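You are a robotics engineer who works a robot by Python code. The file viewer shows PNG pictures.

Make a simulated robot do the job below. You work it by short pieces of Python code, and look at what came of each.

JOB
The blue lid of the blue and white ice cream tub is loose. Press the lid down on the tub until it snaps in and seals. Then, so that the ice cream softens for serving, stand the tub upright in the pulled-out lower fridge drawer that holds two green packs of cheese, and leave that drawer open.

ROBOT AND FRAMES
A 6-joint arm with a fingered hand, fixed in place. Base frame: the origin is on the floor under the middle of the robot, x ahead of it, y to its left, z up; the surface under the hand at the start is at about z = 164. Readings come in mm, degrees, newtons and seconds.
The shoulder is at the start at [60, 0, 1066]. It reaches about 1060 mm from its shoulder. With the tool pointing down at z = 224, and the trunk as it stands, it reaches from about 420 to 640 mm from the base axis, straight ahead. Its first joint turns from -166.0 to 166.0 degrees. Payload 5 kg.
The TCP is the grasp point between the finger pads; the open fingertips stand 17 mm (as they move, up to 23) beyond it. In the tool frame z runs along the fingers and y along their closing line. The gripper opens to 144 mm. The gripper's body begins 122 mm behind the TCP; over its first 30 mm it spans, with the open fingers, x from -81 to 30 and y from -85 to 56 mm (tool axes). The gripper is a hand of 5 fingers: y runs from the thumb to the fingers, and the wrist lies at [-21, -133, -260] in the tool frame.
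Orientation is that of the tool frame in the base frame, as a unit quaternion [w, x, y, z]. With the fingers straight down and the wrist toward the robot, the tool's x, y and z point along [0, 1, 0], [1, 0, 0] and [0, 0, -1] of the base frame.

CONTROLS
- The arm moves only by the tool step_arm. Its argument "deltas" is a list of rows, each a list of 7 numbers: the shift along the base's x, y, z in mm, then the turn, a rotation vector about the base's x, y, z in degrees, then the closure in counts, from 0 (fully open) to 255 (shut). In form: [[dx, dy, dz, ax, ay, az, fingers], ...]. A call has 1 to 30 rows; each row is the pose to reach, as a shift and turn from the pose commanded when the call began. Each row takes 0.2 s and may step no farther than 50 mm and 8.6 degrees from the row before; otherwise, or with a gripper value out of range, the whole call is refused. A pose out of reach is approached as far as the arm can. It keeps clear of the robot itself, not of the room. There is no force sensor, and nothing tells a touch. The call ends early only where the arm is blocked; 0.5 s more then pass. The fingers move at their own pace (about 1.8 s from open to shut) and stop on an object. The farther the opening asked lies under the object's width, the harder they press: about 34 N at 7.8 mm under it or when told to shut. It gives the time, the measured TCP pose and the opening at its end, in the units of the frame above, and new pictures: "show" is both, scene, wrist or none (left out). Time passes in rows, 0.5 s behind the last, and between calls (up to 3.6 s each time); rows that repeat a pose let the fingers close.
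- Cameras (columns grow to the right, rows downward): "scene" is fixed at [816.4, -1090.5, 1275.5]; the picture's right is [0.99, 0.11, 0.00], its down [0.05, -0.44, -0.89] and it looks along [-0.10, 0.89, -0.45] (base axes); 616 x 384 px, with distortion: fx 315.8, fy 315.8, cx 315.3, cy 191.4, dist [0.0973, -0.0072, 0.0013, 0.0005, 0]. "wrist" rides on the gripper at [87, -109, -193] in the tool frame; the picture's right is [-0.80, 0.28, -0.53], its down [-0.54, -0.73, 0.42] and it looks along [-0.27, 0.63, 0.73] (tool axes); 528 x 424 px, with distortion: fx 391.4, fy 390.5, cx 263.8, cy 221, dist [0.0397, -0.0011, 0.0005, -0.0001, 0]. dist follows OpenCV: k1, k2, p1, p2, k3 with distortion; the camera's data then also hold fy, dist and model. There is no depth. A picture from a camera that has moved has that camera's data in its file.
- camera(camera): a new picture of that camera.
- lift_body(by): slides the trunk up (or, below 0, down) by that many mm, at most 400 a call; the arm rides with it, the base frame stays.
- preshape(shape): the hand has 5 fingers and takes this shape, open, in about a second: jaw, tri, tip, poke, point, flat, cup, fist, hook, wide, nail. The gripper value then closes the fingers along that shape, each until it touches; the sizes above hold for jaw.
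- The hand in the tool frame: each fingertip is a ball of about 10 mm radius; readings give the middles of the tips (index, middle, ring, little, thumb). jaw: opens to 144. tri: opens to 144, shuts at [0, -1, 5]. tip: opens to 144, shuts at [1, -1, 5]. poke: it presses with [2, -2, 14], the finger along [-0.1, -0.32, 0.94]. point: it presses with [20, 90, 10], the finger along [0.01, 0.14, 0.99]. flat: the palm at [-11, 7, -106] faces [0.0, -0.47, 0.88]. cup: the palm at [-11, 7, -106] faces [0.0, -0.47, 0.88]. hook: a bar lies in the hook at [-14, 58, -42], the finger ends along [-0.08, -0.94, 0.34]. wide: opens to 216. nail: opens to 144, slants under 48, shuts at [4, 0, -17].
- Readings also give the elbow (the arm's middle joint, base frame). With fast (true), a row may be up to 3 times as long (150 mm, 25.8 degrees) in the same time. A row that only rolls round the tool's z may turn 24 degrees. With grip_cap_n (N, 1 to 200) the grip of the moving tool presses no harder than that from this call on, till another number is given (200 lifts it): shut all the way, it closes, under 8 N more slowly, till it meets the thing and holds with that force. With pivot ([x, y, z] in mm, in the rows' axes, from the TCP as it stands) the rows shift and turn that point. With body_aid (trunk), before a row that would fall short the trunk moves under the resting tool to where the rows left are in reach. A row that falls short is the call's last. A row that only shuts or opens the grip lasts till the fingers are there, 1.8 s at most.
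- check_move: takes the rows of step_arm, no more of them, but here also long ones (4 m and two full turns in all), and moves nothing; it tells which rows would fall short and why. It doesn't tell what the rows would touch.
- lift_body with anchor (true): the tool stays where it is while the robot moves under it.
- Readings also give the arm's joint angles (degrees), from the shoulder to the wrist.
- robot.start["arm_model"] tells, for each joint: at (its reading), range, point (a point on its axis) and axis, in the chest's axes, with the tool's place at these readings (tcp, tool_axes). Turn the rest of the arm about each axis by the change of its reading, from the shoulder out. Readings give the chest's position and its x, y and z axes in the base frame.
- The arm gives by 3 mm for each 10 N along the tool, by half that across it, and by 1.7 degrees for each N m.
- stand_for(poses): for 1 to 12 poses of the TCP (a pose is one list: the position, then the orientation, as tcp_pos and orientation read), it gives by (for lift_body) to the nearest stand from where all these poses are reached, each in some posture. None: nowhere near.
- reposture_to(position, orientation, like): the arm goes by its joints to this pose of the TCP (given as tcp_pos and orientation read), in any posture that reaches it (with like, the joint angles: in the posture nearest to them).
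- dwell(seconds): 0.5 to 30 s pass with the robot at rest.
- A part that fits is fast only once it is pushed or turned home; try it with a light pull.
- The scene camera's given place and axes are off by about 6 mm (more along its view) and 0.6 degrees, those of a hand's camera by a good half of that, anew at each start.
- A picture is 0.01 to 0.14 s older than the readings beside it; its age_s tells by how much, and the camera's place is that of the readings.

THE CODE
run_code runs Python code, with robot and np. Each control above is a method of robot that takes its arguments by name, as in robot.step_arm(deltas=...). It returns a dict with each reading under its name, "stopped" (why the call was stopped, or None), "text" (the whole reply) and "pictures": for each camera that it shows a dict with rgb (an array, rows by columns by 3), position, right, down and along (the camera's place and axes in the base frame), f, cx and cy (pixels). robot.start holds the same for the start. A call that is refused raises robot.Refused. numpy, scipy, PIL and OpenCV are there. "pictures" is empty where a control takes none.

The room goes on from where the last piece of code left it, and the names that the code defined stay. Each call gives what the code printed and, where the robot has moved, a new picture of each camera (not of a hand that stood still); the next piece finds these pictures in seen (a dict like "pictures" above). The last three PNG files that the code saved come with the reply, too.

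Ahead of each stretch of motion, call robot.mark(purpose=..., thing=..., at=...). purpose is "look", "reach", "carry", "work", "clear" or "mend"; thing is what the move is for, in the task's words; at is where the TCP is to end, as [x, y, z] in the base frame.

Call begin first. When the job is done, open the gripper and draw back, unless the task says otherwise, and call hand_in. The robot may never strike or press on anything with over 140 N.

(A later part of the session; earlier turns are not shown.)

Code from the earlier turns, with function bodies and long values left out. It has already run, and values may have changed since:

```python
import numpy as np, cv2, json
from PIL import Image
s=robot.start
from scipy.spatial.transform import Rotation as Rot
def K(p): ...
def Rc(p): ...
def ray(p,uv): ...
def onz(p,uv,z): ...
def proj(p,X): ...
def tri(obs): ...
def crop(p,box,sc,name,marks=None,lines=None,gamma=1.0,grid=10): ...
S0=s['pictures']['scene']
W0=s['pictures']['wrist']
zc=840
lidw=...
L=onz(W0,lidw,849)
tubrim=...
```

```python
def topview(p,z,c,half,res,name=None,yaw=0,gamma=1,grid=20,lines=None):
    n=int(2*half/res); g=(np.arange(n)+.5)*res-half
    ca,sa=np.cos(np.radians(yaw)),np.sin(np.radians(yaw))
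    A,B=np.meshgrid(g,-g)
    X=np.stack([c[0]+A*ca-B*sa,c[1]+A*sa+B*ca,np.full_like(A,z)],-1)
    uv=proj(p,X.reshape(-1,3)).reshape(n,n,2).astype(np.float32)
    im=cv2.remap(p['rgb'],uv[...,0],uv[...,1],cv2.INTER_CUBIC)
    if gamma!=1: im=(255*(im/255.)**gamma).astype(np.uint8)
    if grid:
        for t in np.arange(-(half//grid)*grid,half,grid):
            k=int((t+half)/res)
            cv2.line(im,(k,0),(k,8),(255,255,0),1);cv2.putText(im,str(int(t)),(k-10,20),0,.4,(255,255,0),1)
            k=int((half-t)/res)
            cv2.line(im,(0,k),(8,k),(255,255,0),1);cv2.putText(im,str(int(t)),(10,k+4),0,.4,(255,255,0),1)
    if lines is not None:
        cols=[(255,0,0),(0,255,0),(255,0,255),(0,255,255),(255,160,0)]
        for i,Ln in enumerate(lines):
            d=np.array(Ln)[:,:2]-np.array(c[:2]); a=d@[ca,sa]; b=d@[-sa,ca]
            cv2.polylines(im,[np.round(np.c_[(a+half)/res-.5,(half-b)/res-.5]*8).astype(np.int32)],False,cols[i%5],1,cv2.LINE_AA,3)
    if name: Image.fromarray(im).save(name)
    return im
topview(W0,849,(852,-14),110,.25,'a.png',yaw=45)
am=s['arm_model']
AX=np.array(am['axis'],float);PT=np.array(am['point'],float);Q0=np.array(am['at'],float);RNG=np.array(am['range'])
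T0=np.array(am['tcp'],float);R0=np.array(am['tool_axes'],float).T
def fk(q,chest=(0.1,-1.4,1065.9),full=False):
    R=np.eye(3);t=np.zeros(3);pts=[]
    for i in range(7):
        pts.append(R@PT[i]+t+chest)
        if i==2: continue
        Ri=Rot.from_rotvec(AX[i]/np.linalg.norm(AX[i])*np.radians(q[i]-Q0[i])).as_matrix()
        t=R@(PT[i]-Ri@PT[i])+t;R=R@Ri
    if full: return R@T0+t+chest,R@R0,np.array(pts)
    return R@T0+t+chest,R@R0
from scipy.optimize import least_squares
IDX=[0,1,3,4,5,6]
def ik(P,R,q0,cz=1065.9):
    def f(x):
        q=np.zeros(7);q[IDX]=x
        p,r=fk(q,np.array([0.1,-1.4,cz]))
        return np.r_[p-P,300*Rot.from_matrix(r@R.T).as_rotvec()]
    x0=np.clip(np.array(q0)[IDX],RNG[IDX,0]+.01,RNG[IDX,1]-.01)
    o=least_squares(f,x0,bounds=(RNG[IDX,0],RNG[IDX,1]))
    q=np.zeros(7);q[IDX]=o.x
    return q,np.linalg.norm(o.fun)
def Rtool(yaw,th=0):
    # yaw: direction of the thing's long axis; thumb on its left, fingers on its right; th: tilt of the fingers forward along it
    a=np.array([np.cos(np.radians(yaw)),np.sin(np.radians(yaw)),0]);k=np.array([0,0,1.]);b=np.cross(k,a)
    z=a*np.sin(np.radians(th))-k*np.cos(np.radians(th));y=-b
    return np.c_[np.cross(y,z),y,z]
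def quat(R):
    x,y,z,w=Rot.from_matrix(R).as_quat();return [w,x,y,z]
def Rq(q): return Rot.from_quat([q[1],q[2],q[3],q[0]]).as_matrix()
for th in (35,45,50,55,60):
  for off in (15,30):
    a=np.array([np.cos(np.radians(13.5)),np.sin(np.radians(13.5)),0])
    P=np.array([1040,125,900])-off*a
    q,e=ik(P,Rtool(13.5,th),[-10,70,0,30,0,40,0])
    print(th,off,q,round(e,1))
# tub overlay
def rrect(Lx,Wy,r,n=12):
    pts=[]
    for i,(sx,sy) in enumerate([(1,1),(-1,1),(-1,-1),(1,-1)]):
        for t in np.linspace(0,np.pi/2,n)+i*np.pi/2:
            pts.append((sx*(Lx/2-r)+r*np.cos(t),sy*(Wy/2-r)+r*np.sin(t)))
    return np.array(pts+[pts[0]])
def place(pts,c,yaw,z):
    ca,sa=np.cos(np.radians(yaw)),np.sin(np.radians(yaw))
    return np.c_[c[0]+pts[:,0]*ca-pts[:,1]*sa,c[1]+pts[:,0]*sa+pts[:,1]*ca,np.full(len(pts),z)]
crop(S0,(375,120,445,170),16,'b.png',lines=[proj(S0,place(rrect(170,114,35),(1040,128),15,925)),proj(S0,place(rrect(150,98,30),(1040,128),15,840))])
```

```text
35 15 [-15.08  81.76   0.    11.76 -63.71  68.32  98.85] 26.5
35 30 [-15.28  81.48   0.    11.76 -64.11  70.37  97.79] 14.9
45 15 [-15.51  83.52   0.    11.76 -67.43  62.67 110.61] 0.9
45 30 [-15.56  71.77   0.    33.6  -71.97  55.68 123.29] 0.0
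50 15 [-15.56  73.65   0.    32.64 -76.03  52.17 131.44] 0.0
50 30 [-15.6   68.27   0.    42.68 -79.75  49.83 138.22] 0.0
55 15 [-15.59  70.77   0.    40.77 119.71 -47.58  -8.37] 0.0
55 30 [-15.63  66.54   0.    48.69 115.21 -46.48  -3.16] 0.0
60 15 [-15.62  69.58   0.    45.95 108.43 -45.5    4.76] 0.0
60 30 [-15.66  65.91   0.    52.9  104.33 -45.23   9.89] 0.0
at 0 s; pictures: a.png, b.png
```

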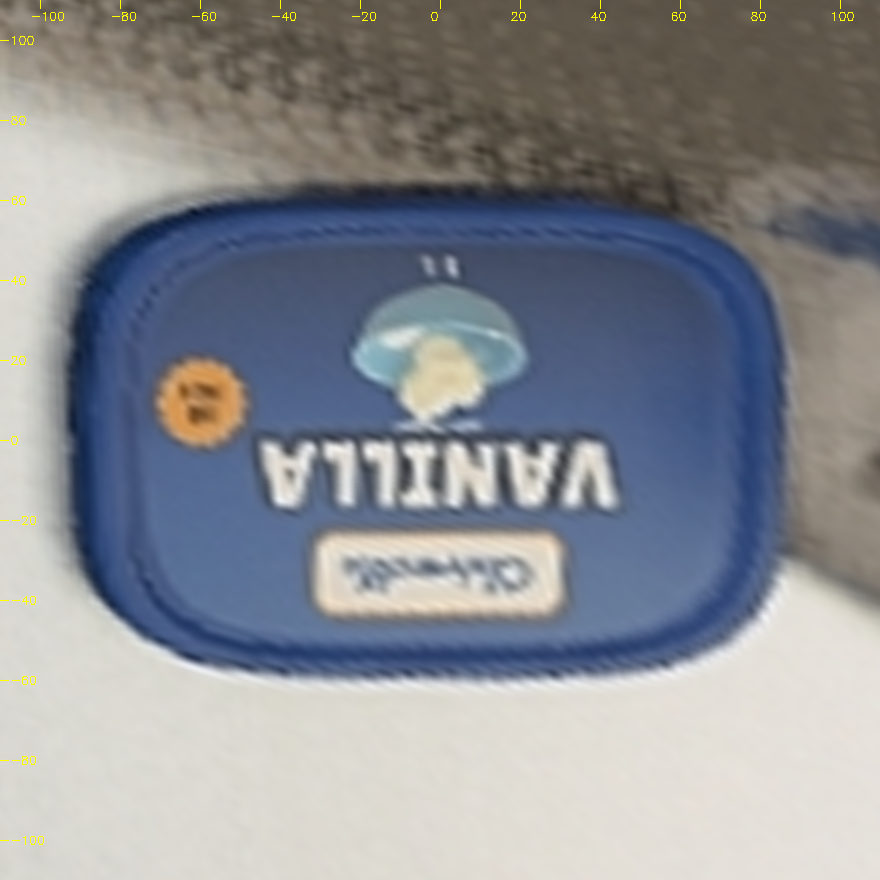

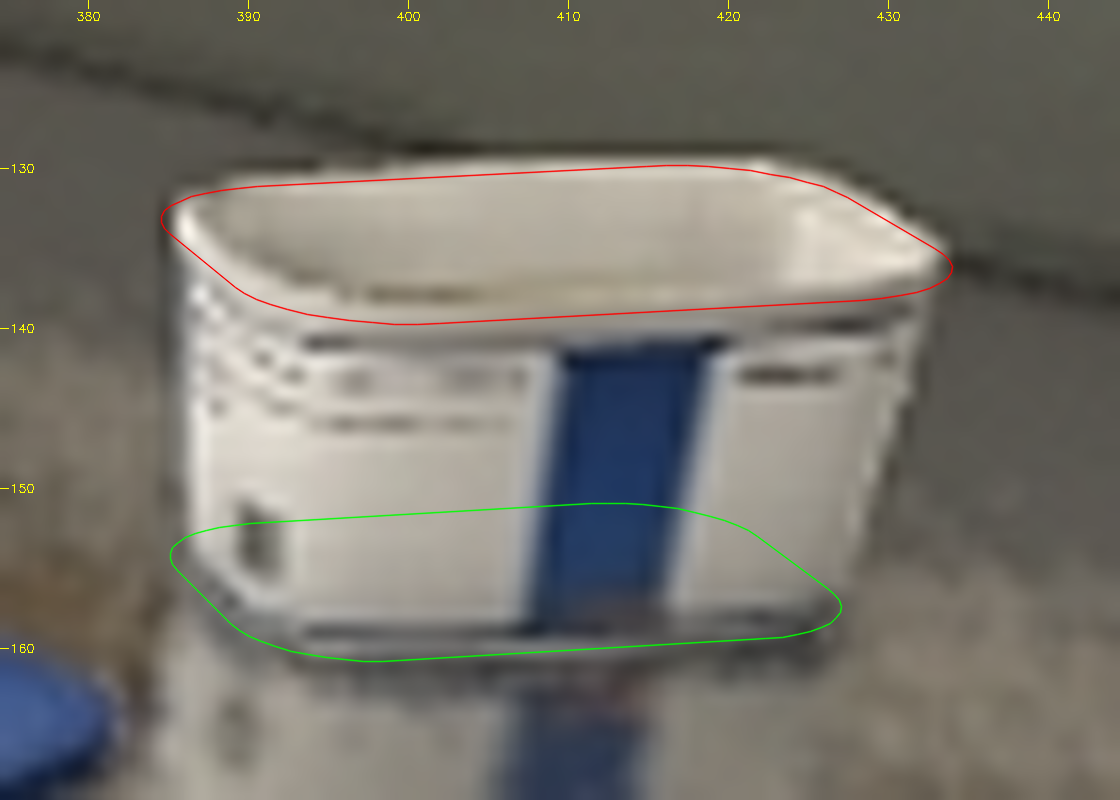

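```python
from scipy.spatial.transform import Slerp
CMD={'P':np.array(s['tcp_pos'],float),'R':Rq(s['orientation']),'g':0}
LAST={'r':s}
PICS={'W0':W0,'S0':S0}
def mkpath(wps,vmax=45,wmax=7.8,ease=True,smooth=0.0,nmin=1):
    # wps: list of (P,R,g); returns absolute poses, evenly timed, corners rounded
    Ps=[CMD['P']]+[np.array(w[0],float) for w in wps];Rs=[CMD['R']]+[w[1] for w in wps];Gs=[CMD['g']]+[w[2] for w in wps]
    c=[0]
    for i in range(1,len(Ps)):
        d=np.linalg.norm(Ps[i]-Ps[i-1])/vmax;a=np.degrees(Rot.from_matrix(Rs[i]@Rs[i-1].T).magnitude())/wmax
        c.append(c[-1]+max(d,a,1e-3))
    c=np.array(c);sl=Slerp(c,Rot.from_matrix(np.array(Rs)));Ps=np.array(Ps)
    n=max(int(np.ceil(c[-1]+(1.6 if ease else 0))),nmin)
    w=np.ones(n)
    if ease and n>=4: w[0]=.5;w[-1]=.35;w[-2]=.75
    t=np.cumsum(w)/w.sum()*c[-1];t[-1]=c[-1]
    out=[]
    for ti in t:
        h=min(smooth,ti,c[-1]-ti);ts=np.clip(ti+np.linspace(-h,h,9),0,c[-1])
        P=np.array([np.interp(ts,c,Ps[:,k]).mean() for k in range(3)])
        R=sl(ts).mean().as_matrix()
        out.append((P,R,float(np.interp(ti,c,Gs))))
    return out
def torows(path):
    return [[*map(float,P-CMD['P']),*map(float,np.degrees(Rot.from_matrix(R@CMD['R'].T).as_rotvec())),int(round(g))] for P,R,g in path]
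def simq(path,q=None,cz=None,show=True):
    q=np.array(LAST['r']['joint angles'] if q is None else q,float);cz=LAST['r']['chest position'][2] if cz is None else cz
    for P,R,g in path:
        q,e=ik(P,R,q,cz)
        if show: print(np.round(P),np.round(q),round(e,1),'elbow',np.round(fk(q,np.array([0,-1.4,cz]),True)[2][3]))
    return q
def rep(r):
    LAST['r']=r
    P=np.array(r['tcp_pos']);R=Rq(r['orientation'])
    print('t',r['clock'],'stopped',r['stopped'],'tcp',P,'err',P-CMD['P'],'rot err',np.degrees(Rot.from_matrix(R@CMD['R'].T).as_rotvec()),'w',r['gripper_width'])
    print(' q',r['joint angles'],'chest',r['chest position'],'tips',r['fingertips'])
def go(path,name=None,**kw):
    rows=torows(path)
    r=robot.step_arm(deltas=rows,show='both',**kw)
    CMD['P'],CMD['R'],CMD['g']=path[-1][0].copy(),path[-1][1].copy(),path[-1][2]
    rep(r)
    if r['stopped']: print(r['text'])
    if name:
        for c,k in (('wrist','W'),('scene','S')):
            p=r['pictures'][c];p['tcp']=np.array(r['tcp_pos']);p['Rt']=Rq(r['orientation']);p['tips']=np.array(r['fingertips']);PICS[k+name]=p
    return r
W0['tcp']=np.array(s['tcp_pos']);W0['Rt']=Rq(s['orientation']);W0['tips']=np.array(s['fingertips'])
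def dirv(y): return np.array([np.cos(np.radians(y)),np.sin(np.radians(y)),0])
Rg=Rtool(12,48);Pg=np.array([1040,128,903])-25*dirv(12)
Ppre=Pg-150*Rg[:,2]
path=mkpath([(Ppre,Rg,0)])
simq(path+[(Pg,Rg,0)])
print(robot.check_move(deltas=torows(path+[(Pg,Rg,0)]))['text'])
def camat(P,R):
    p=dict(W0);Rt=W0['Rt'];A=R@Rt.T
    p['position']=P+A@(W0['position']-W0['tcp'])
    for k in('right','down','along'):p[k]=A@W0[k]
    return p
for P,R,g in path[6::2]+path[-1:]:
    print(np.round(P),proj(camat(P,R),[[1040,128,925],[852,-14,849]]).ravel())
```

```text
[ 478. -253. 1164.] [ 44. -10.   0. 105.  11.  69. -70.] 0.0 elbow [  44.   14. 1421.]
[ 510. -226. 1152.] [ 39. -10.   0. 109.  14.  60. -58.] 0.0 elbow [  40.   15. 1421.]
[ 543. -199. 1140.] [ 34. -10.   0. 111.  15.  51. -46.] 0.0 elbow [  39.   13. 1421.]
[ 576. -172. 1127.] [ 29. -10.   0. 113.  16.  42. -33.] 0.0 elbow [  42.    8. 1421.]
[ 609. -145. 1115.] [ 23.  -8.   0. 115.  13.  34. -17.] 0.0 elbow [  50.    3. 1422.]
[ 641. -118. 1103.] [ 17.  -6.   0. 115.   6.  26.   3.] 0.0 elbow [  64.   -2. 1422.]
[ 674.  -91. 1091.] [ 12.  -2.   0. 115.  -9.  20.  30.] 0.0 elbow [  83.   -6. 1421.]
[ 707.  -64. 1078.] [  7.   2.   0. 114. -34.  18.  65.] 0.0 elbow [ 108.   -7. 1419.]
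[ 740.  -37. 1066.] [  2.   6.   0. 111. -58.  20.  96.] 0.0 elbow [ 138.   -3. 1413.]
[ 772.  -11. 1054.] [ -3.  12.   0. 107. -73.  25. 117.] 0.0 elbow [ 171.    5. 1404.]
[ 805.   16. 1041.] [ -7.  18.   0. 102. -80.  31. 129.] 0.0 elbow [ 205.   17. 1391.]
[ 838.   43. 1029.] [-11.  25.   0.  96. -84.  37. 137.] 0.0 elbow [ 239.   33. 1372.]
[ 871.   70. 1017.] [-14.  32.   0.  87. -84.  44. 142.] 0.0 elbow [ 272.   52. 1346.]
[ 895.   90. 1008.] [-16.  38.   0.  80. -84.  49. 144.] 0.0 elbow [ 297.   67. 1323.]
[ 907.  100. 1003.] [-17.  41.   0.  76. -83.  51. 144.] 0.0 elbow [ 308.   75. 1310.]
[1016.  123.  903.] [-16.  73.   0.  33. -75.  56. 128.] 0.0 elbow [ 395.   97. 1133.]
every row is in reach
fingertips at the last pose, as now bent (base frame): [[1042.0, 46.0, 908.0], [1027.0, 42.0, 889.0], [1008.0, 36.0, 876.0], [974.0, 32.0, 877.0], [1001.0, 205.0, 903.0]]
[ 674.  -91. 1091.] [-49.57 165.49 103.22 307.08]
[ 740.  -37. 1066.] [-34.04 243.37 168.67 356.23]
[ 805.   16. 1041.] [ 13.54 304.54 257.19 372.52]
[ 871.   70. 1017.] [ 86.66 335.01 354.   346.38]
[ 907.  100. 1003.] [132.93 334.59 403.98 312.82]
[ 907.  100. 1003.] [132.93 334.59 403.98 312.82]
at 0 s; pictures: scene, wrist
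```

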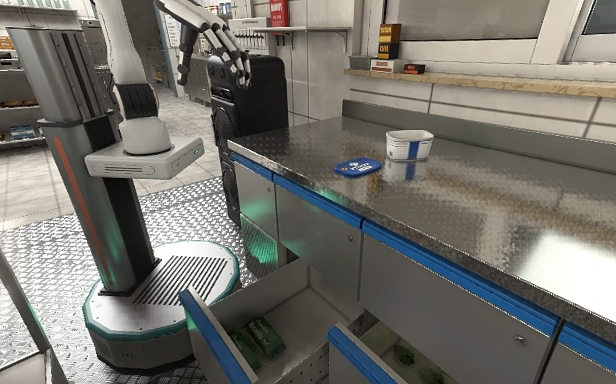

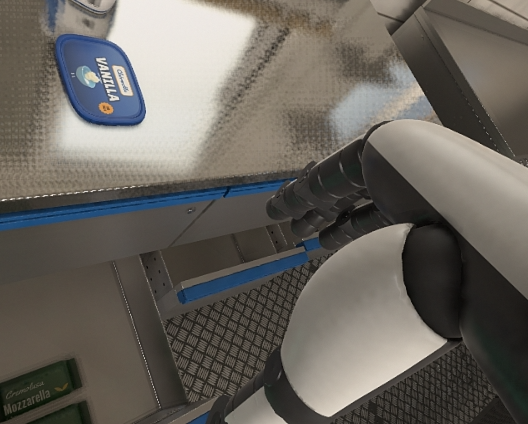

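```python
path=mkpath([((690,-80,1100),Rtool(42,8),0),(Ppre,Rg,0)],smooth=2.5)
simq(path)
robot.mark(purpose='reach',thing='ice cream tub',at=[float(v) for v in Pg])
r=go(path,'1')
crop(PICS['W1'],(0,0,528,424),3,'a.png',grid=20)
```

```text
[ 478. -252. 1165.] [ 43. -10.   0. 105.   9.  68. -68.] 0.0 elbow [  43.   15. 1421.]
[ 511. -225. 1155.] [ 36. -10.   0. 107.   5.  60. -50.] 0.0 elbow [  39.   14. 1421.]
[ 545. -198. 1145.] [ 29.  -9.   0. 108.  -1.  53. -30.] 0.0 elbow [  43.    8. 1421.]
[ 578. -171. 1135.] [ 22.  -7.   0. 107. -11.  49. -10.] 0.0 elbow [  55.    1. 1422.]
[ 611. -144. 1124.] [ 15.  -4.   0. 105. -21.  48.  10.] 0.0 elbow [  75.   -5. 1422.]
[ 644. -117. 1113.] [  9.   0.   0. 103. -31.  48.  28.] 0.0 elbow [  99.   -8. 1420.]
[ 677.  -90. 1101.] [  5.   4.   0. 100. -38.  49.  43.] 0.0 elbow [ 125.   -7. 1416.]
[ 710.  -63. 1089.] [  1.   9.   0.  98. -44.  49.  58.] 0.0 elbow [ 151.   -3. 1410.]
[ 742.  -36. 1076.] [ -3.  13.   0.  96. -50.  48.  72.] 0.0 elbow [ 176.    4. 1403.]
[ 775.  -10. 1062.] [ -6.  17.   0.  94. -56.  46.  88.] 0.0 elbow [ 200.   13. 1393.]
[ 807.   17. 1048.] [ -9.  21.   0.  92. -63.  45. 104.] 0.0 elbow [ 224.   24. 1381.]
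[ 839.   44. 1033.] [-11.  27.   0.  88. -70.  45. 119.] 0.0 elbow [ 250.   37. 1365.]
[ 871.   70. 1019.] [-14.  33.   0.  83. -77.  47. 132.] 0.0 elbow [ 277.   54. 1342.]
[ 895.   90. 1008.] [-16.  38.   0.  79. -82.  50. 141.] 0.0 elbow [ 298.   68. 1321.]
[ 907.  100. 1003.] [-17.  41.   0.  76. -83.  51. 144.] 0.0 elbow [ 308.   75. 1310.]
t 4.3 stopped None tcp [ 906.9   98.8 1003.2] err [ 0.39 -0.83 -0.17] rot err [-0.1   0.17  0.03] w 143.7
 q [-16.7, 39.9, 0.0, 76.6, -83.3, 50.7, 144.0] chest [2.5, 1.4, 1064.4] tips [[8.4, 81.0, 5.2], [-15.5, 82.7, 6.7], [-39.6, 82.7, 0.2], [-60.5, 80.1, -26.9], [0.1, -83.0, 3.1]]
at 4 s; pictures: scene, wrist, a.png
```

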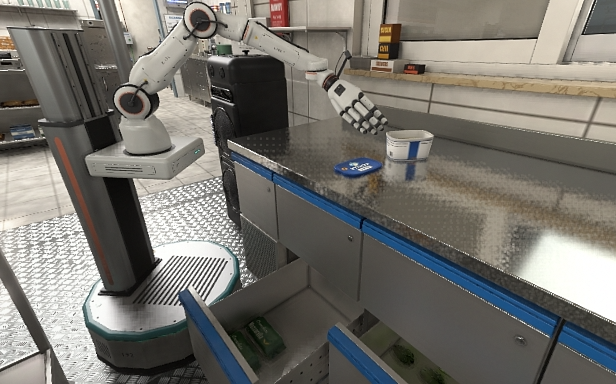

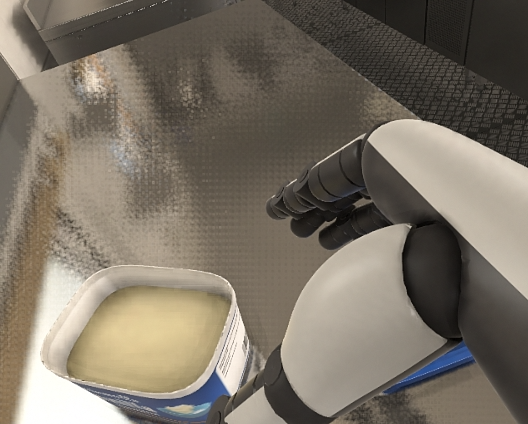

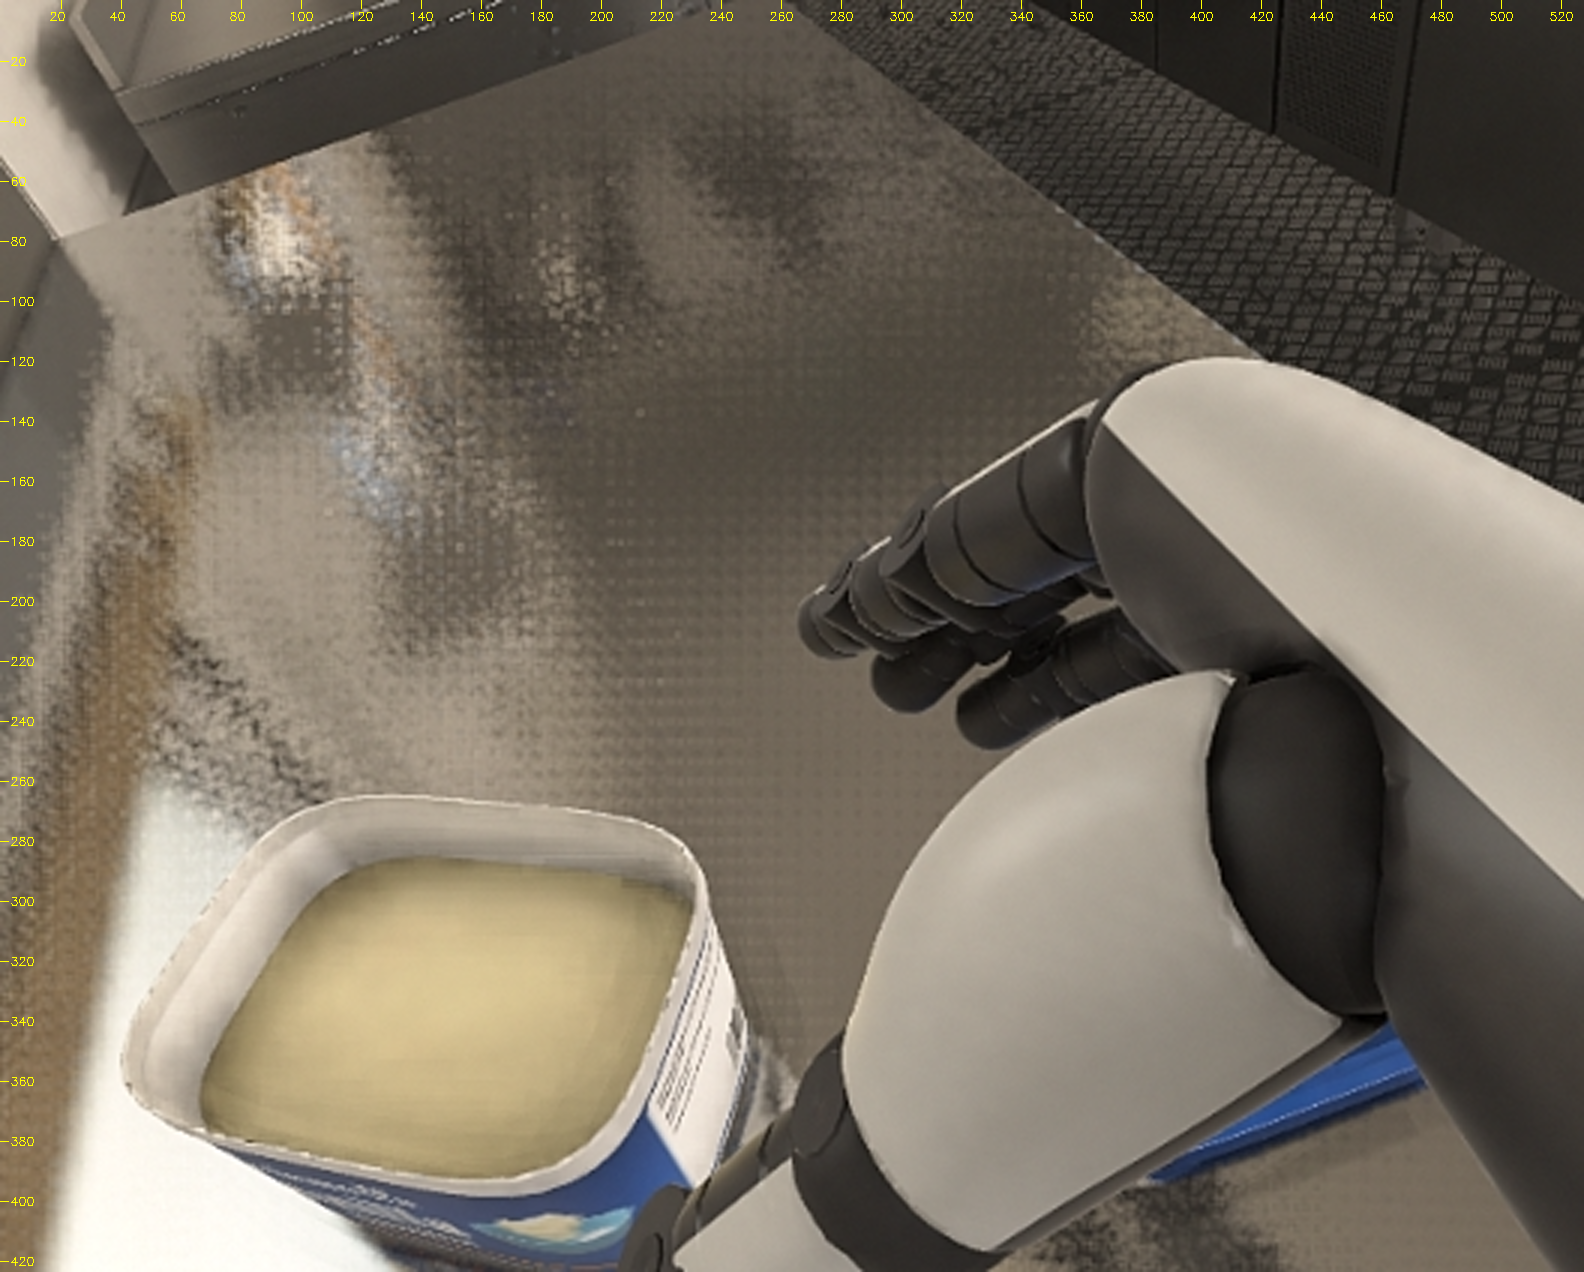

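```python
W1=PICS['W1'];S1=PICS['S1']
crop(W1,(30,250,270,424),6,'a.png')
topview(W1,925,(1040,128),120,.25,'b.png',yaw=12)
crop(S1,(300,40,445,190),8,'c.png',marks=proj(S1,S1['tcp']+S1['tips']@S1['Rt'].T))
print(proj(W1,W1['tcp']+W1['tips']@W1['Rt'].T))
print(W1['Rt'].T@(W1['position']-W1['tcp']),W0['Rt'].T@(W0['position']-W0['tcp']))
```

```text
[[279.89 206.83]
 [304.43 223.7 ]
 [334.36 237.37]
 [381.3  240.82]
 [204.57 465.14]]
[  88.09 -108.12 -192.75] [  86.8 -108.7 -193.5]
at 4 s; pictures: a.png, b.png, c.png
```

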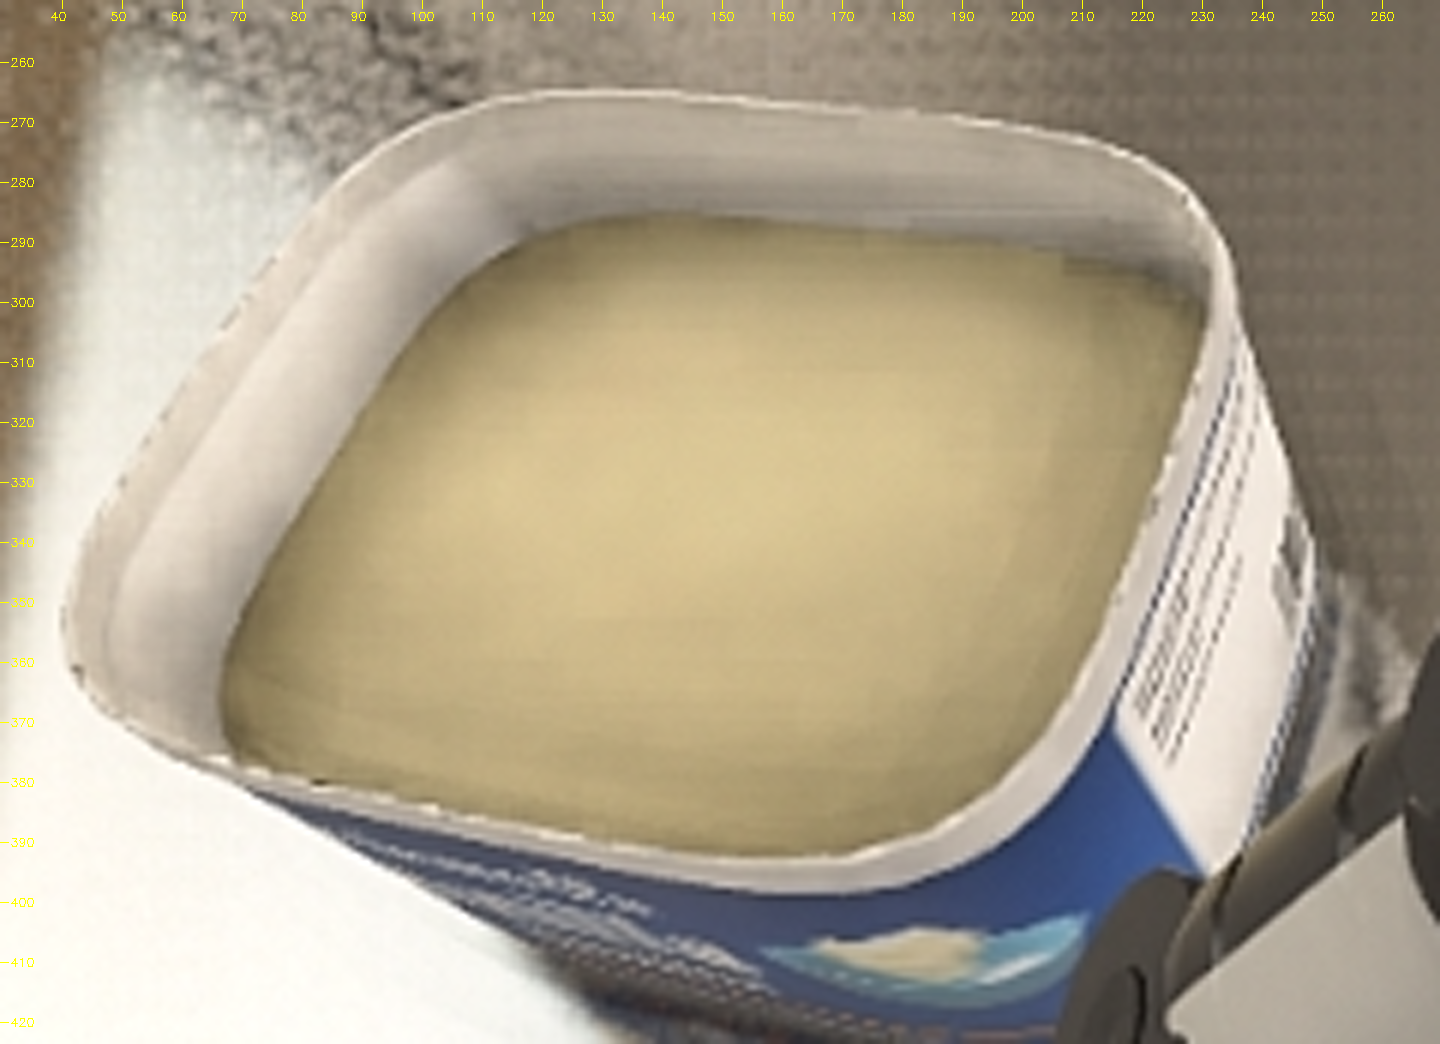

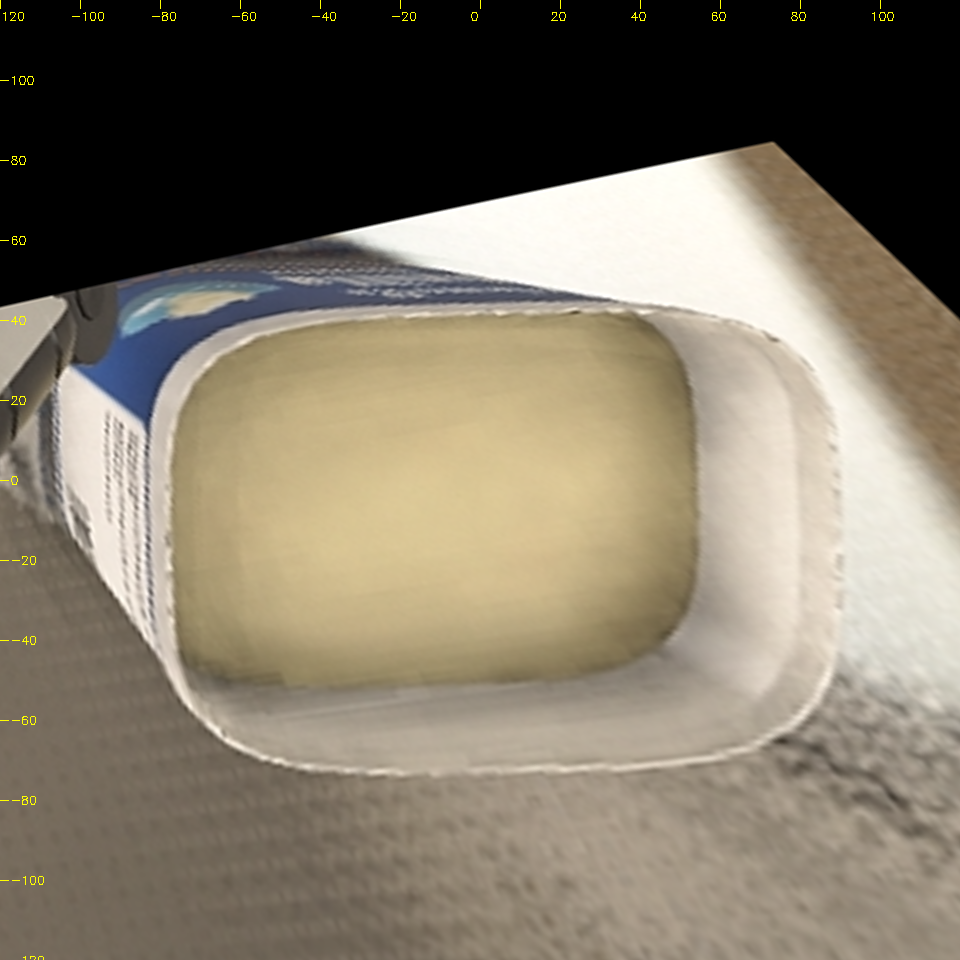

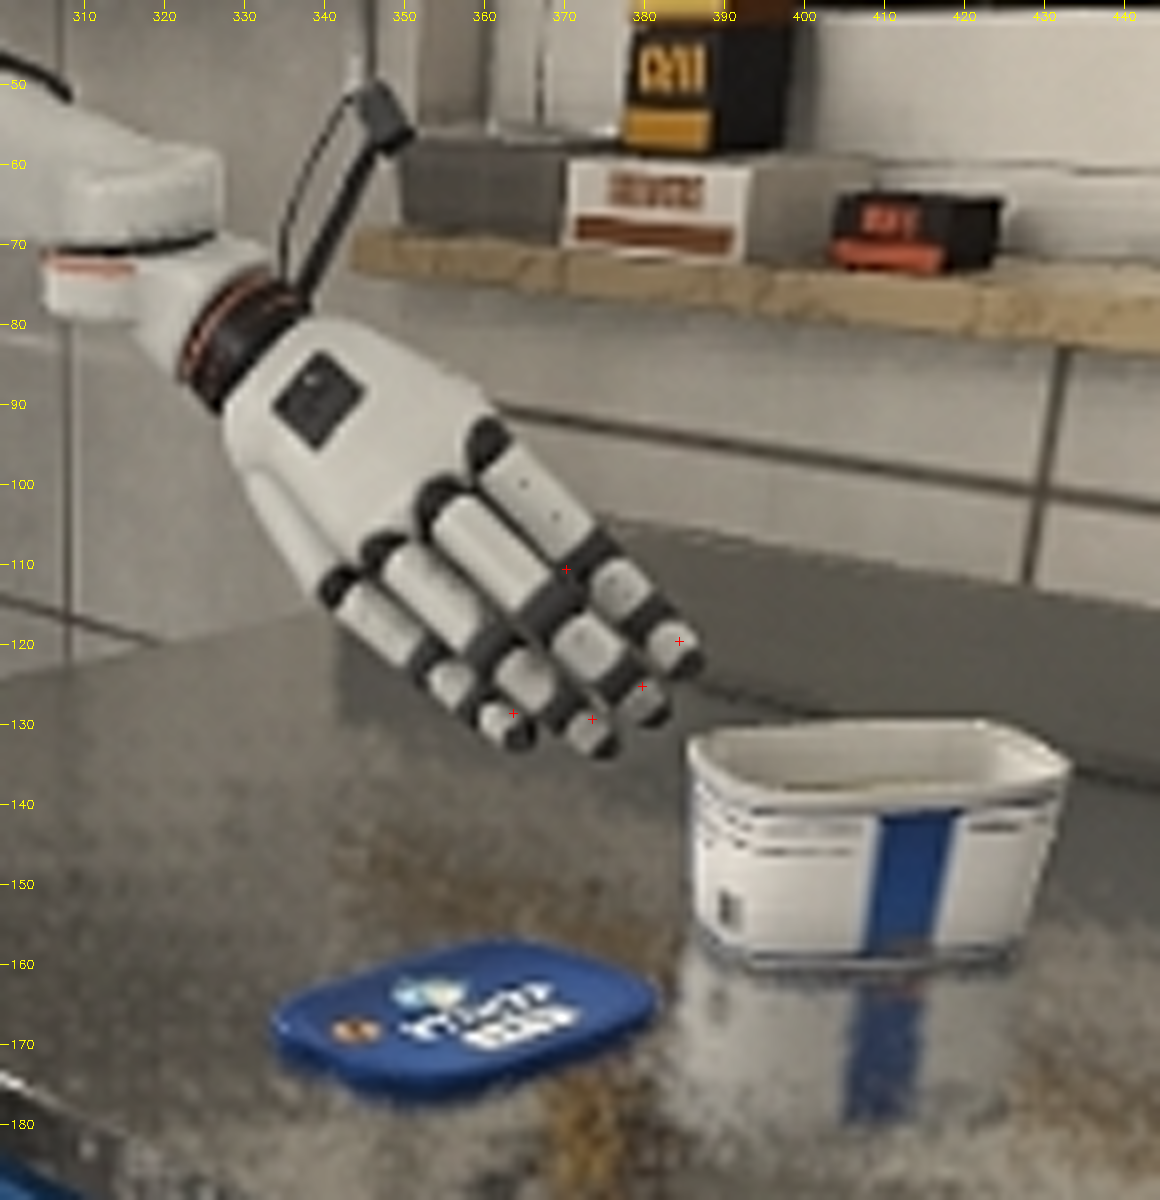

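```python
def sup(a,b,n,m=240):
    t=np.linspace(0,2*np.pi,m+1)
    rr=(np.abs(np.cos(t)/a)**n+np.abs(np.sin(t)/b)**n)**(-1/n)
    return np.c_[rr*np.cos(t),rr*np.sin(t)]
def adj(p,cal):
    # cal: 12 numbers: scene dpos(base), drot(deg, base); wrist dpos(tool), drot(deg, tool)
    q=dict(p)
    if p['f']<350: dp=cal[0:3];dr=cal[3:6]
    else: dp=p['Rt']@cal[6:9];dr=p['Rt']@cal[9:12]
    A=Rot.from_rotvec(np.radians(dr)).as_matrix()
    q['position']=p['position']+dp
    for k in('right','down','along'):q[k]=A@p[k]
    return q
def dcurve(C,pts):
    pts=np.array(pts,float);A=C[:-1];D=C[1:]-A
    t=np.clip(((pts[:,None]-A)*D).sum(-1)/(D*D).sum(-1),0,1)
    E=pts[:,None]-(A+t[...,None]*D);d=np.linalg.norm(E,axis=-1);i=d.argmin(1);j=np.arange(len(pts))
    return d[j,i]*np.sign(D[i,0]*E[j,i,1]-D[i,1]*E[j,i,0])
S0['tcp']=W0['tcp'];S0['Rt']=W0['Rt'];S0['tips']=W0['tips']
crop(S0,(160,30,270,100),12,'a.png',marks=proj(S0,S0['tcp']+S0['tips']@S0['Rt'].T))
rimW1=[(40.5,353),(44,339),(53,325),(63,310),(75,293),(86,280),(99,270.5),(113,266),(130,265),(150,266.2),(180,268.3),(205,272),(218,275.8),(227,281.3),(231.5,290),(231.5,302),(228.5,315),(222.5,332),(215.5,351),(207,367.5),(196,380.5),(184,388.5),(170,392.5),(155,393),(135,390.7),(118,387.7),(100,384),(83,380.5),(66,376.5),(52,371),(43,362.5)]
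rimS=[(386,133),(388,131.3),(392,130.6),(400,130.1),(412,129.7),(421,129.7),(426,131),(430,133.2),(432.6,135.3)]
FE=[[('S0',(343.8,168.2)),('W0',(105.5,107.6))],[('S0',(355,163.5)),('W0',(91.5,76.5))],[('S0',(364.5,168.2)),('W0',(122,80.3))],
    [('S0',(350.3,238.3)),('W0',(189.7,210.3))],[('S0',(265,342)),('W0',(61.5,388))],[('S0',(338.5,322)),('W0',(180.5,282))],
    [('S0',(390.3,153.3)),('W1',(244.5,346.5))]]
TIPS=[('S1',0,(385.0,121.6)),('S1',1,(380.5,127.5)),('S1',2,(374.3,131.4)),('S1',3,(363.8,130.6))]
def res(x):
    cal=x[:12];cx,cy,yaw,z,a,b,n=x[12:19]
    C={k:adj(PICS[k],cal) for k in('S0','S1','W0','W1')}
    r=[cal[:3]/4,cal[3:6]/.4,cal[6:9]/2,cal[9:12]/.25]
    rim=place(sup(a,b,n),(cx,cy),yaw,z)
    r.append(dcurve(proj(C['W1'],rim),rimW1)/.7);r.append(dcurve(proj(C['S0'],rim),rimS)/.5)
    for f in FE: r.append(np.ravel(tri_raw([(C[k],uv) for k,uv in f])[1])/.6)
    for k,i,uv in TIPS: r.append((proj(C[k],C[k]['tcp']+C[k]['Rt']@C[k]['tips'][i])-uv)/.7)
    return np.concatenate(r)
def tri_raw(obs):
    A=np.zeros((3,3));b=np.zeros(3)
    for p,uv in obs:
        d=ray(p,uv);M=np.eye(3)-np.outer(d,d);A+=M;b+=M@p['position']
    X=np.linalg.solve(A,b)
    return X,[proj(p,X)-np.array(uv) for p,uv in obs]
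o=least_squares(res,np.r_[np.zeros(12),1048,114,12,925,84,57,4])
print(o.x,o.cost,np.sqrt(np.diag(np.linalg.inv(o.jac.T@o.jac))));CAL=o.x[:12]
for f in FE: print(tri([(adj(PICS[k],CAL),uv) for k,uv in f]))
print(o.fun)
```

```text
[  -0.98   -1.14    1.29    0.29    0.08    0.06   -0.6     0.97   -0.46   -0.21   -0.03    0.02 1035.63  115.53   13.31  938.98   79.42   54.3     3.95] 4.523745979554673 [3.45 3.67 3.42 0.18 0.23 0.18 1.48 1.85 1.56 0.15 0.2  0.22 1.75 1.38 0.32 1.66 0.66 0.45 0.09]
(array([800.13, -52.11, 857.58]), [array([ 0.05, -0.05]), array([-0.04,  0.15])])
(array([838.48,  -5.89, 858.18]), [array([-0.15,  0.15]), array([ 0.13, -0.47])])
(array([872.51, -40.38, 855.97]), [array([ 0.06, -0.06]), array([-0.05,  0.17])])
(array([ 831.81, -261.88,  707.27]), [array([-0.13,  0.09]), array([ 0.06, -0.23])])
(array([ 529.79, -268.3 ,  219.33]), [array([-0.03,  0.01]), array([ 0.01, -0.05])])
(array([ 806.93, -362.15,  460.31]), [array([ 0.07, -0.04]), array([-0.02,  0.1 ])])
(array([970.42,  79.39, 872.22]), [array([-0.1 ,  0.04]), array([-0.38, -0.22])])
[-0.24 -0.29  0.32  0.72  0.21  0.14 -0.3   0.48 -0.23 -0.85 -0.14  0.06 -0.08  0.62 -0.41 -0.14 -0.21 -0.    0.51  0.56  0.08 -0.22  0.37 -0.28 -0.23  0.09
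 -0.54 -0.54  0.2   0.29  0.46 -0.09 -0.33  0.2   0.32 -0.12 -0.42 -0.16 -0.11  0.01  0.3   0.35 -0.24  1.   -0.14  0.03  0.07 -0.13  0.19 -0.2  -0.18 -0.37
  0.08 -0.08 -0.07  0.25 -0.24  0.26  0.22 -0.79  0.09 -0.1  -0.08  0.28 -0.21  0.15  0.09 -0.39 -0.05  0.02  0.01 -0.08  0.12 -0.07 -0.03  0.17 -0.17  0.07
 -0.63 -0.36  0.03  0.07 -0.19 -0.27 -0.33 -0.06  0.72  0.16]
at 4 s; pictures: a.png
```

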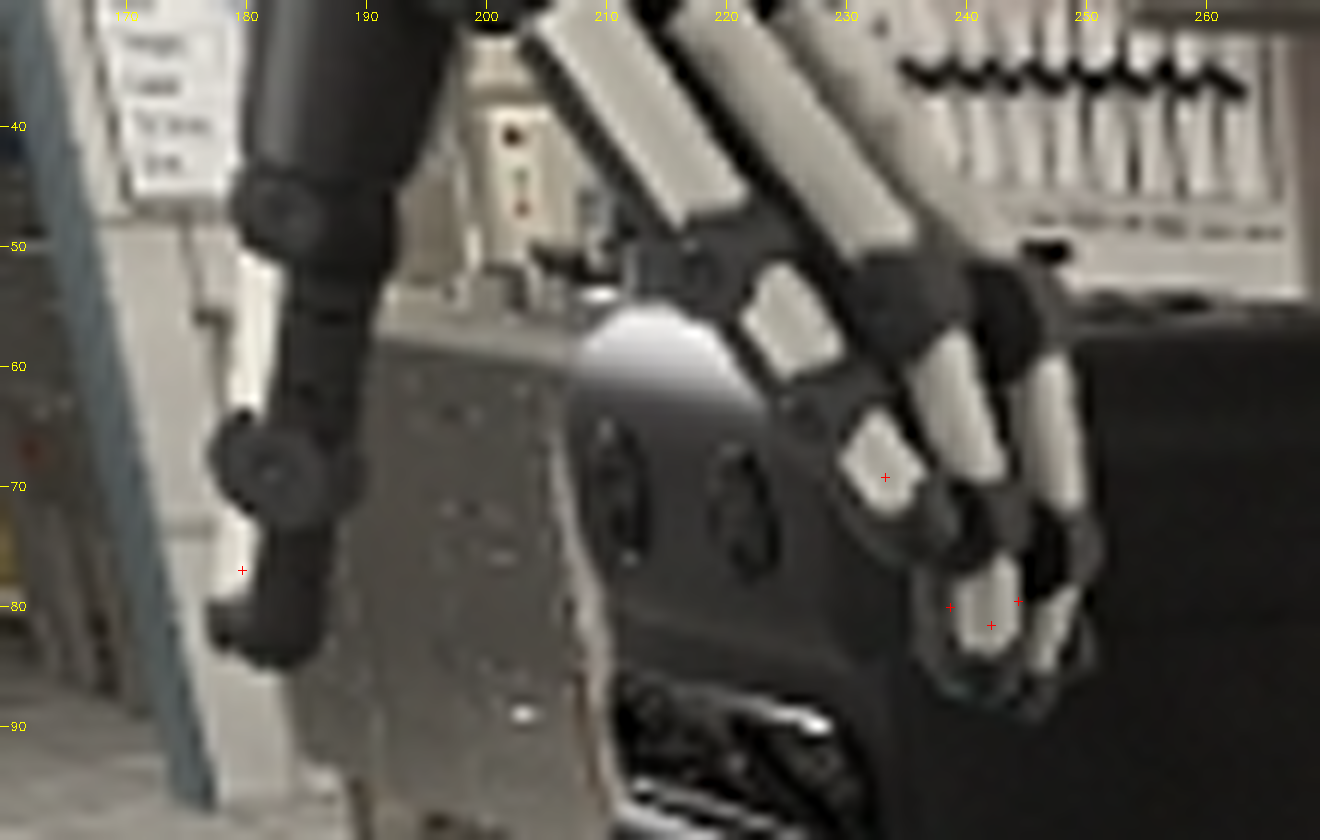

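```python
Rg=Rtool(13.3,48);Pg=np.array([1037,115,908.])-15*dirv(13.3)
path=mkpath([(Pg-105*Rg[:,2],Rg,0),(Pg,Rg,0)],vmax=32,smooth=.7)
path+=[(Pg,Rg,255)]
simq(path)
ck=robot.check_move(deltas=torows(path));print(ck['text'])
if 'every row is in reach' in ck['text']:
    robot.mark(purpose='reach',thing='ice cream tub',at=[float(v) for v in Pg])
    r=go(path,'2',grip_cap_n=22)
    crop(PICS['S2'],(320,60,460,190),8,'a.png')
    crop(PICS['W2'],(0,0,528,424),2,'b.png',grid=20)
```

```text
[918.  98. 996.] [-16.  42.   0.  74. -83.  50. 143.] 0.0 elbow [ 316.   75. 1299.]
[940.  95. 981.] [-15.  47.   0.  68. -82.  49. 142.] 0.0 elbow [ 334.   75. 1278.]
[961.  97. 964.] [-15.  52.   0.  62. -80.  49. 140.] 0.0 elbow [ 351.   77. 1253.]
[981. 102. 946.] [-15.  57.   0.  55. -79.  50. 137.] 0.0 elbow [ 367.   81. 1223.]
[1001.  106.  928.] [-15.  63.   0.  46. -77.  51. 133.] 0.0 elbow [ 382.   85. 1188.]
[1016.  110.  914.] [-15.  69.   0.  38. -75.  53. 129.] 0.0 elbow [ 392.   88. 1154.]
[1022.  112.  908.] [-15.  72.   0.  32. -73.  54. 127.] 0.0 elbow [ 397.   89. 1134.]
[1022.  112.  908.] [-15.  72.   0.  32. -73.  54. 127.] 0.0 elbow [ 397.   89. 1134.]
every row is in reach
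fingertips at the last pose, as now bent (base frame): [[1051.0, 35.0, 913.0], [1036.0, 31.0, 894.0], [1016.0, 25.0, 881.0], [982.0, 20.0, 882.0], [1006.0, 193.0, 908.0]]
t 6.9 stopped None tcp [1023.8  111.2  909.3] err [ 1.4  -0.35  1.3 ] rot err [-0.13  0.01 -0.04] w 135.4
 q [-14.9, 71.7, 0.0, 33.7, -73.9, 53.4, 127.3] chest [2.9, 1.5, 1064.3] tips [[8.0, 78.9, 4.7], [-14.4, 69.6, 4.4], [-39.3, 70.1, -0.3], [-60.9, 72.4, -23.6], [-0.4, -84.4, 2.4]]
at 7 s; pictures: scene, wrist, a.png, b.png
```

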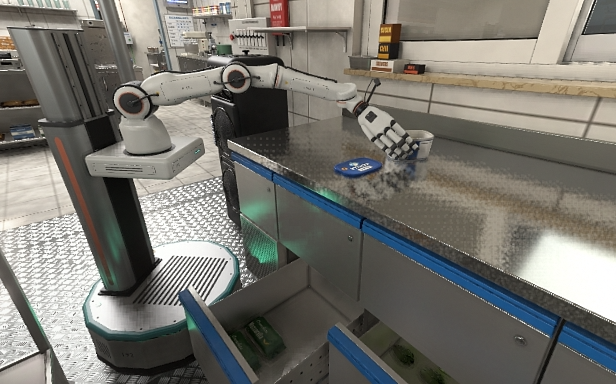

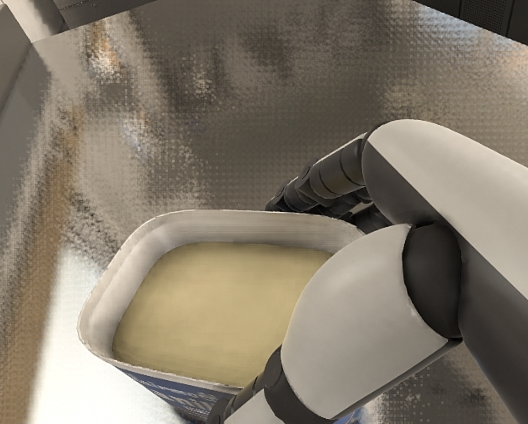

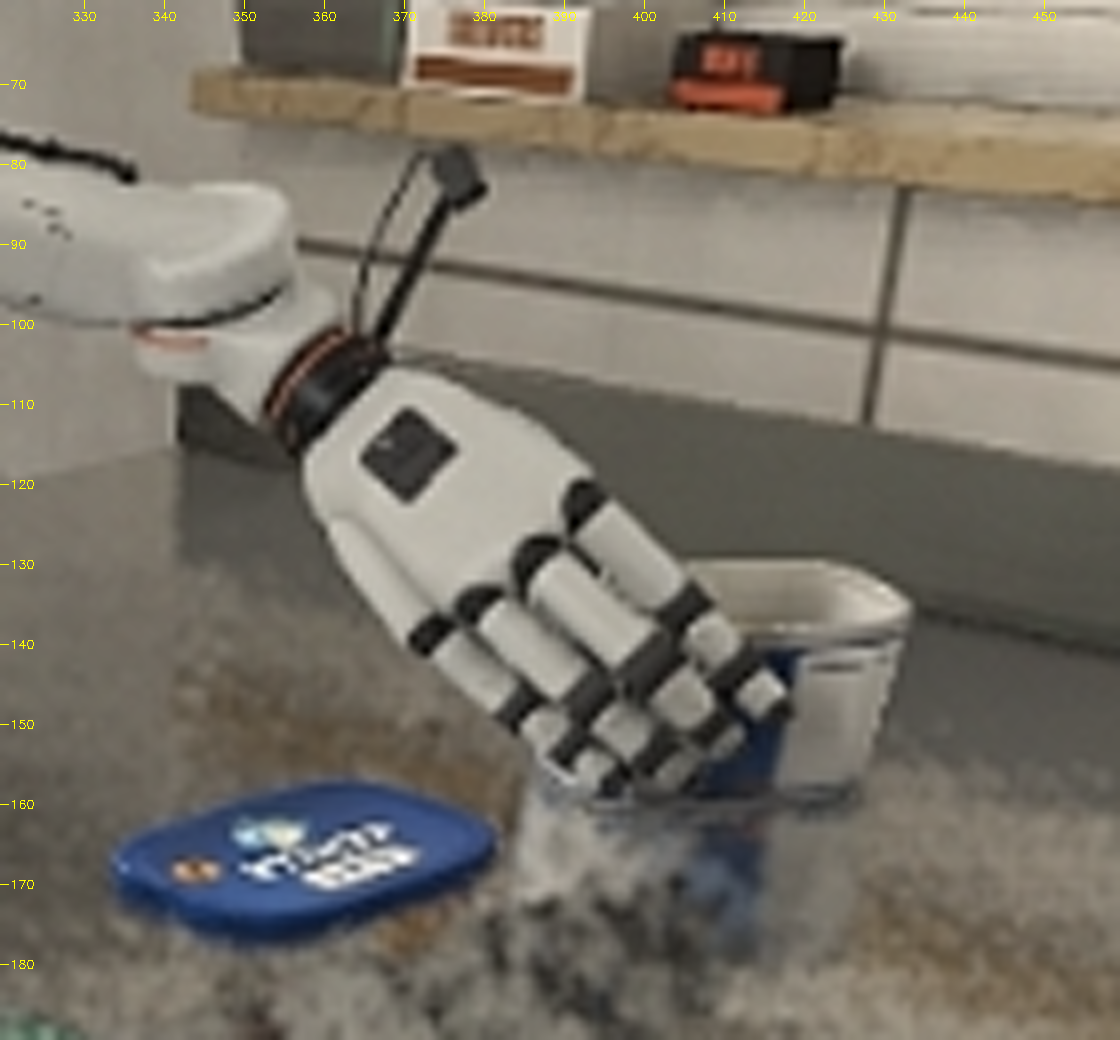

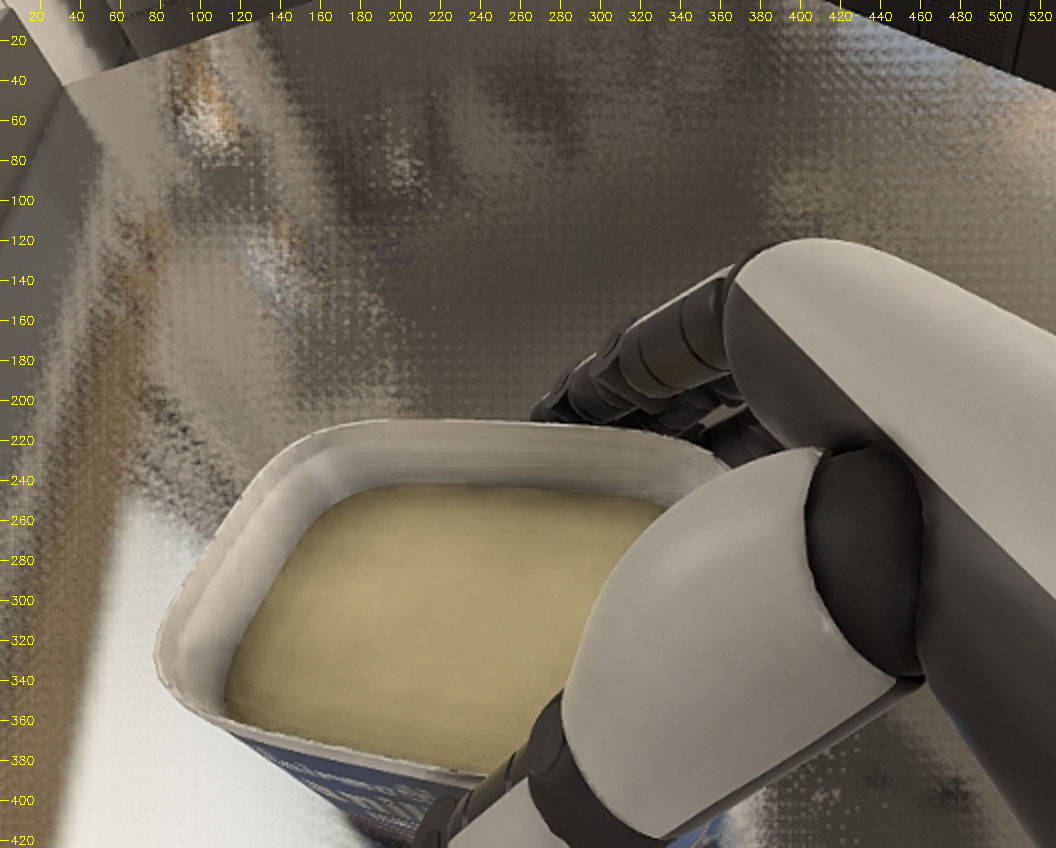

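```python
print(r['text'])
W2=PICS['W2'];S2=PICS['S2']
rim=place(sup(79.4,54.3,3.95),(1035.6,115.5),13.3,939)
crop(W2,(60,170,420,424),4,'a.png',lines=[proj(adj(W2,CAL),rim)],grid=20)
topview(adj(W2,CAL),939,(1035.6,115.5),120,.25,'b.png',yaw=13.3,lines=[rim])
crop(S2,(375,120,445,170),16,'c.png',lines=[proj(adj(S2,CAL),rim)])
```

```text
clock: 6.9
tcp_pos: [1023.8, 111.2, 909.3]
orientation: [-0.046, 0.908, 0.106, 0.404]
gripper_width: 135.4
shape: jaw
fingertips: [[8.0, 78.9, 4.7], [-14.4, 69.6, 4.4], [-39.3, 70.1, -0.3], [-60.9, 72.4, -23.6], [-0.4, -84.4, 2.4]]
joint angles: [-14.9, 71.7, 0.0, 33.7, -73.9, 53.4, 127.3]
elbow: [397.4, 90.9, 1138.5]
joints allow a turn about the tool's z of: [0.0, -60.0]
trunk travel left (down, up): [-475.0, 115.0]
chest position: [2.9, 1.5, 1064.3]
chest axes: [[1.0, 0.0, -0.0019], [0.0, 1.0, -0.001], [0.0019, 0.001, 1.0]]
at 7 s; pictures: a.png, b.png, c.png
```

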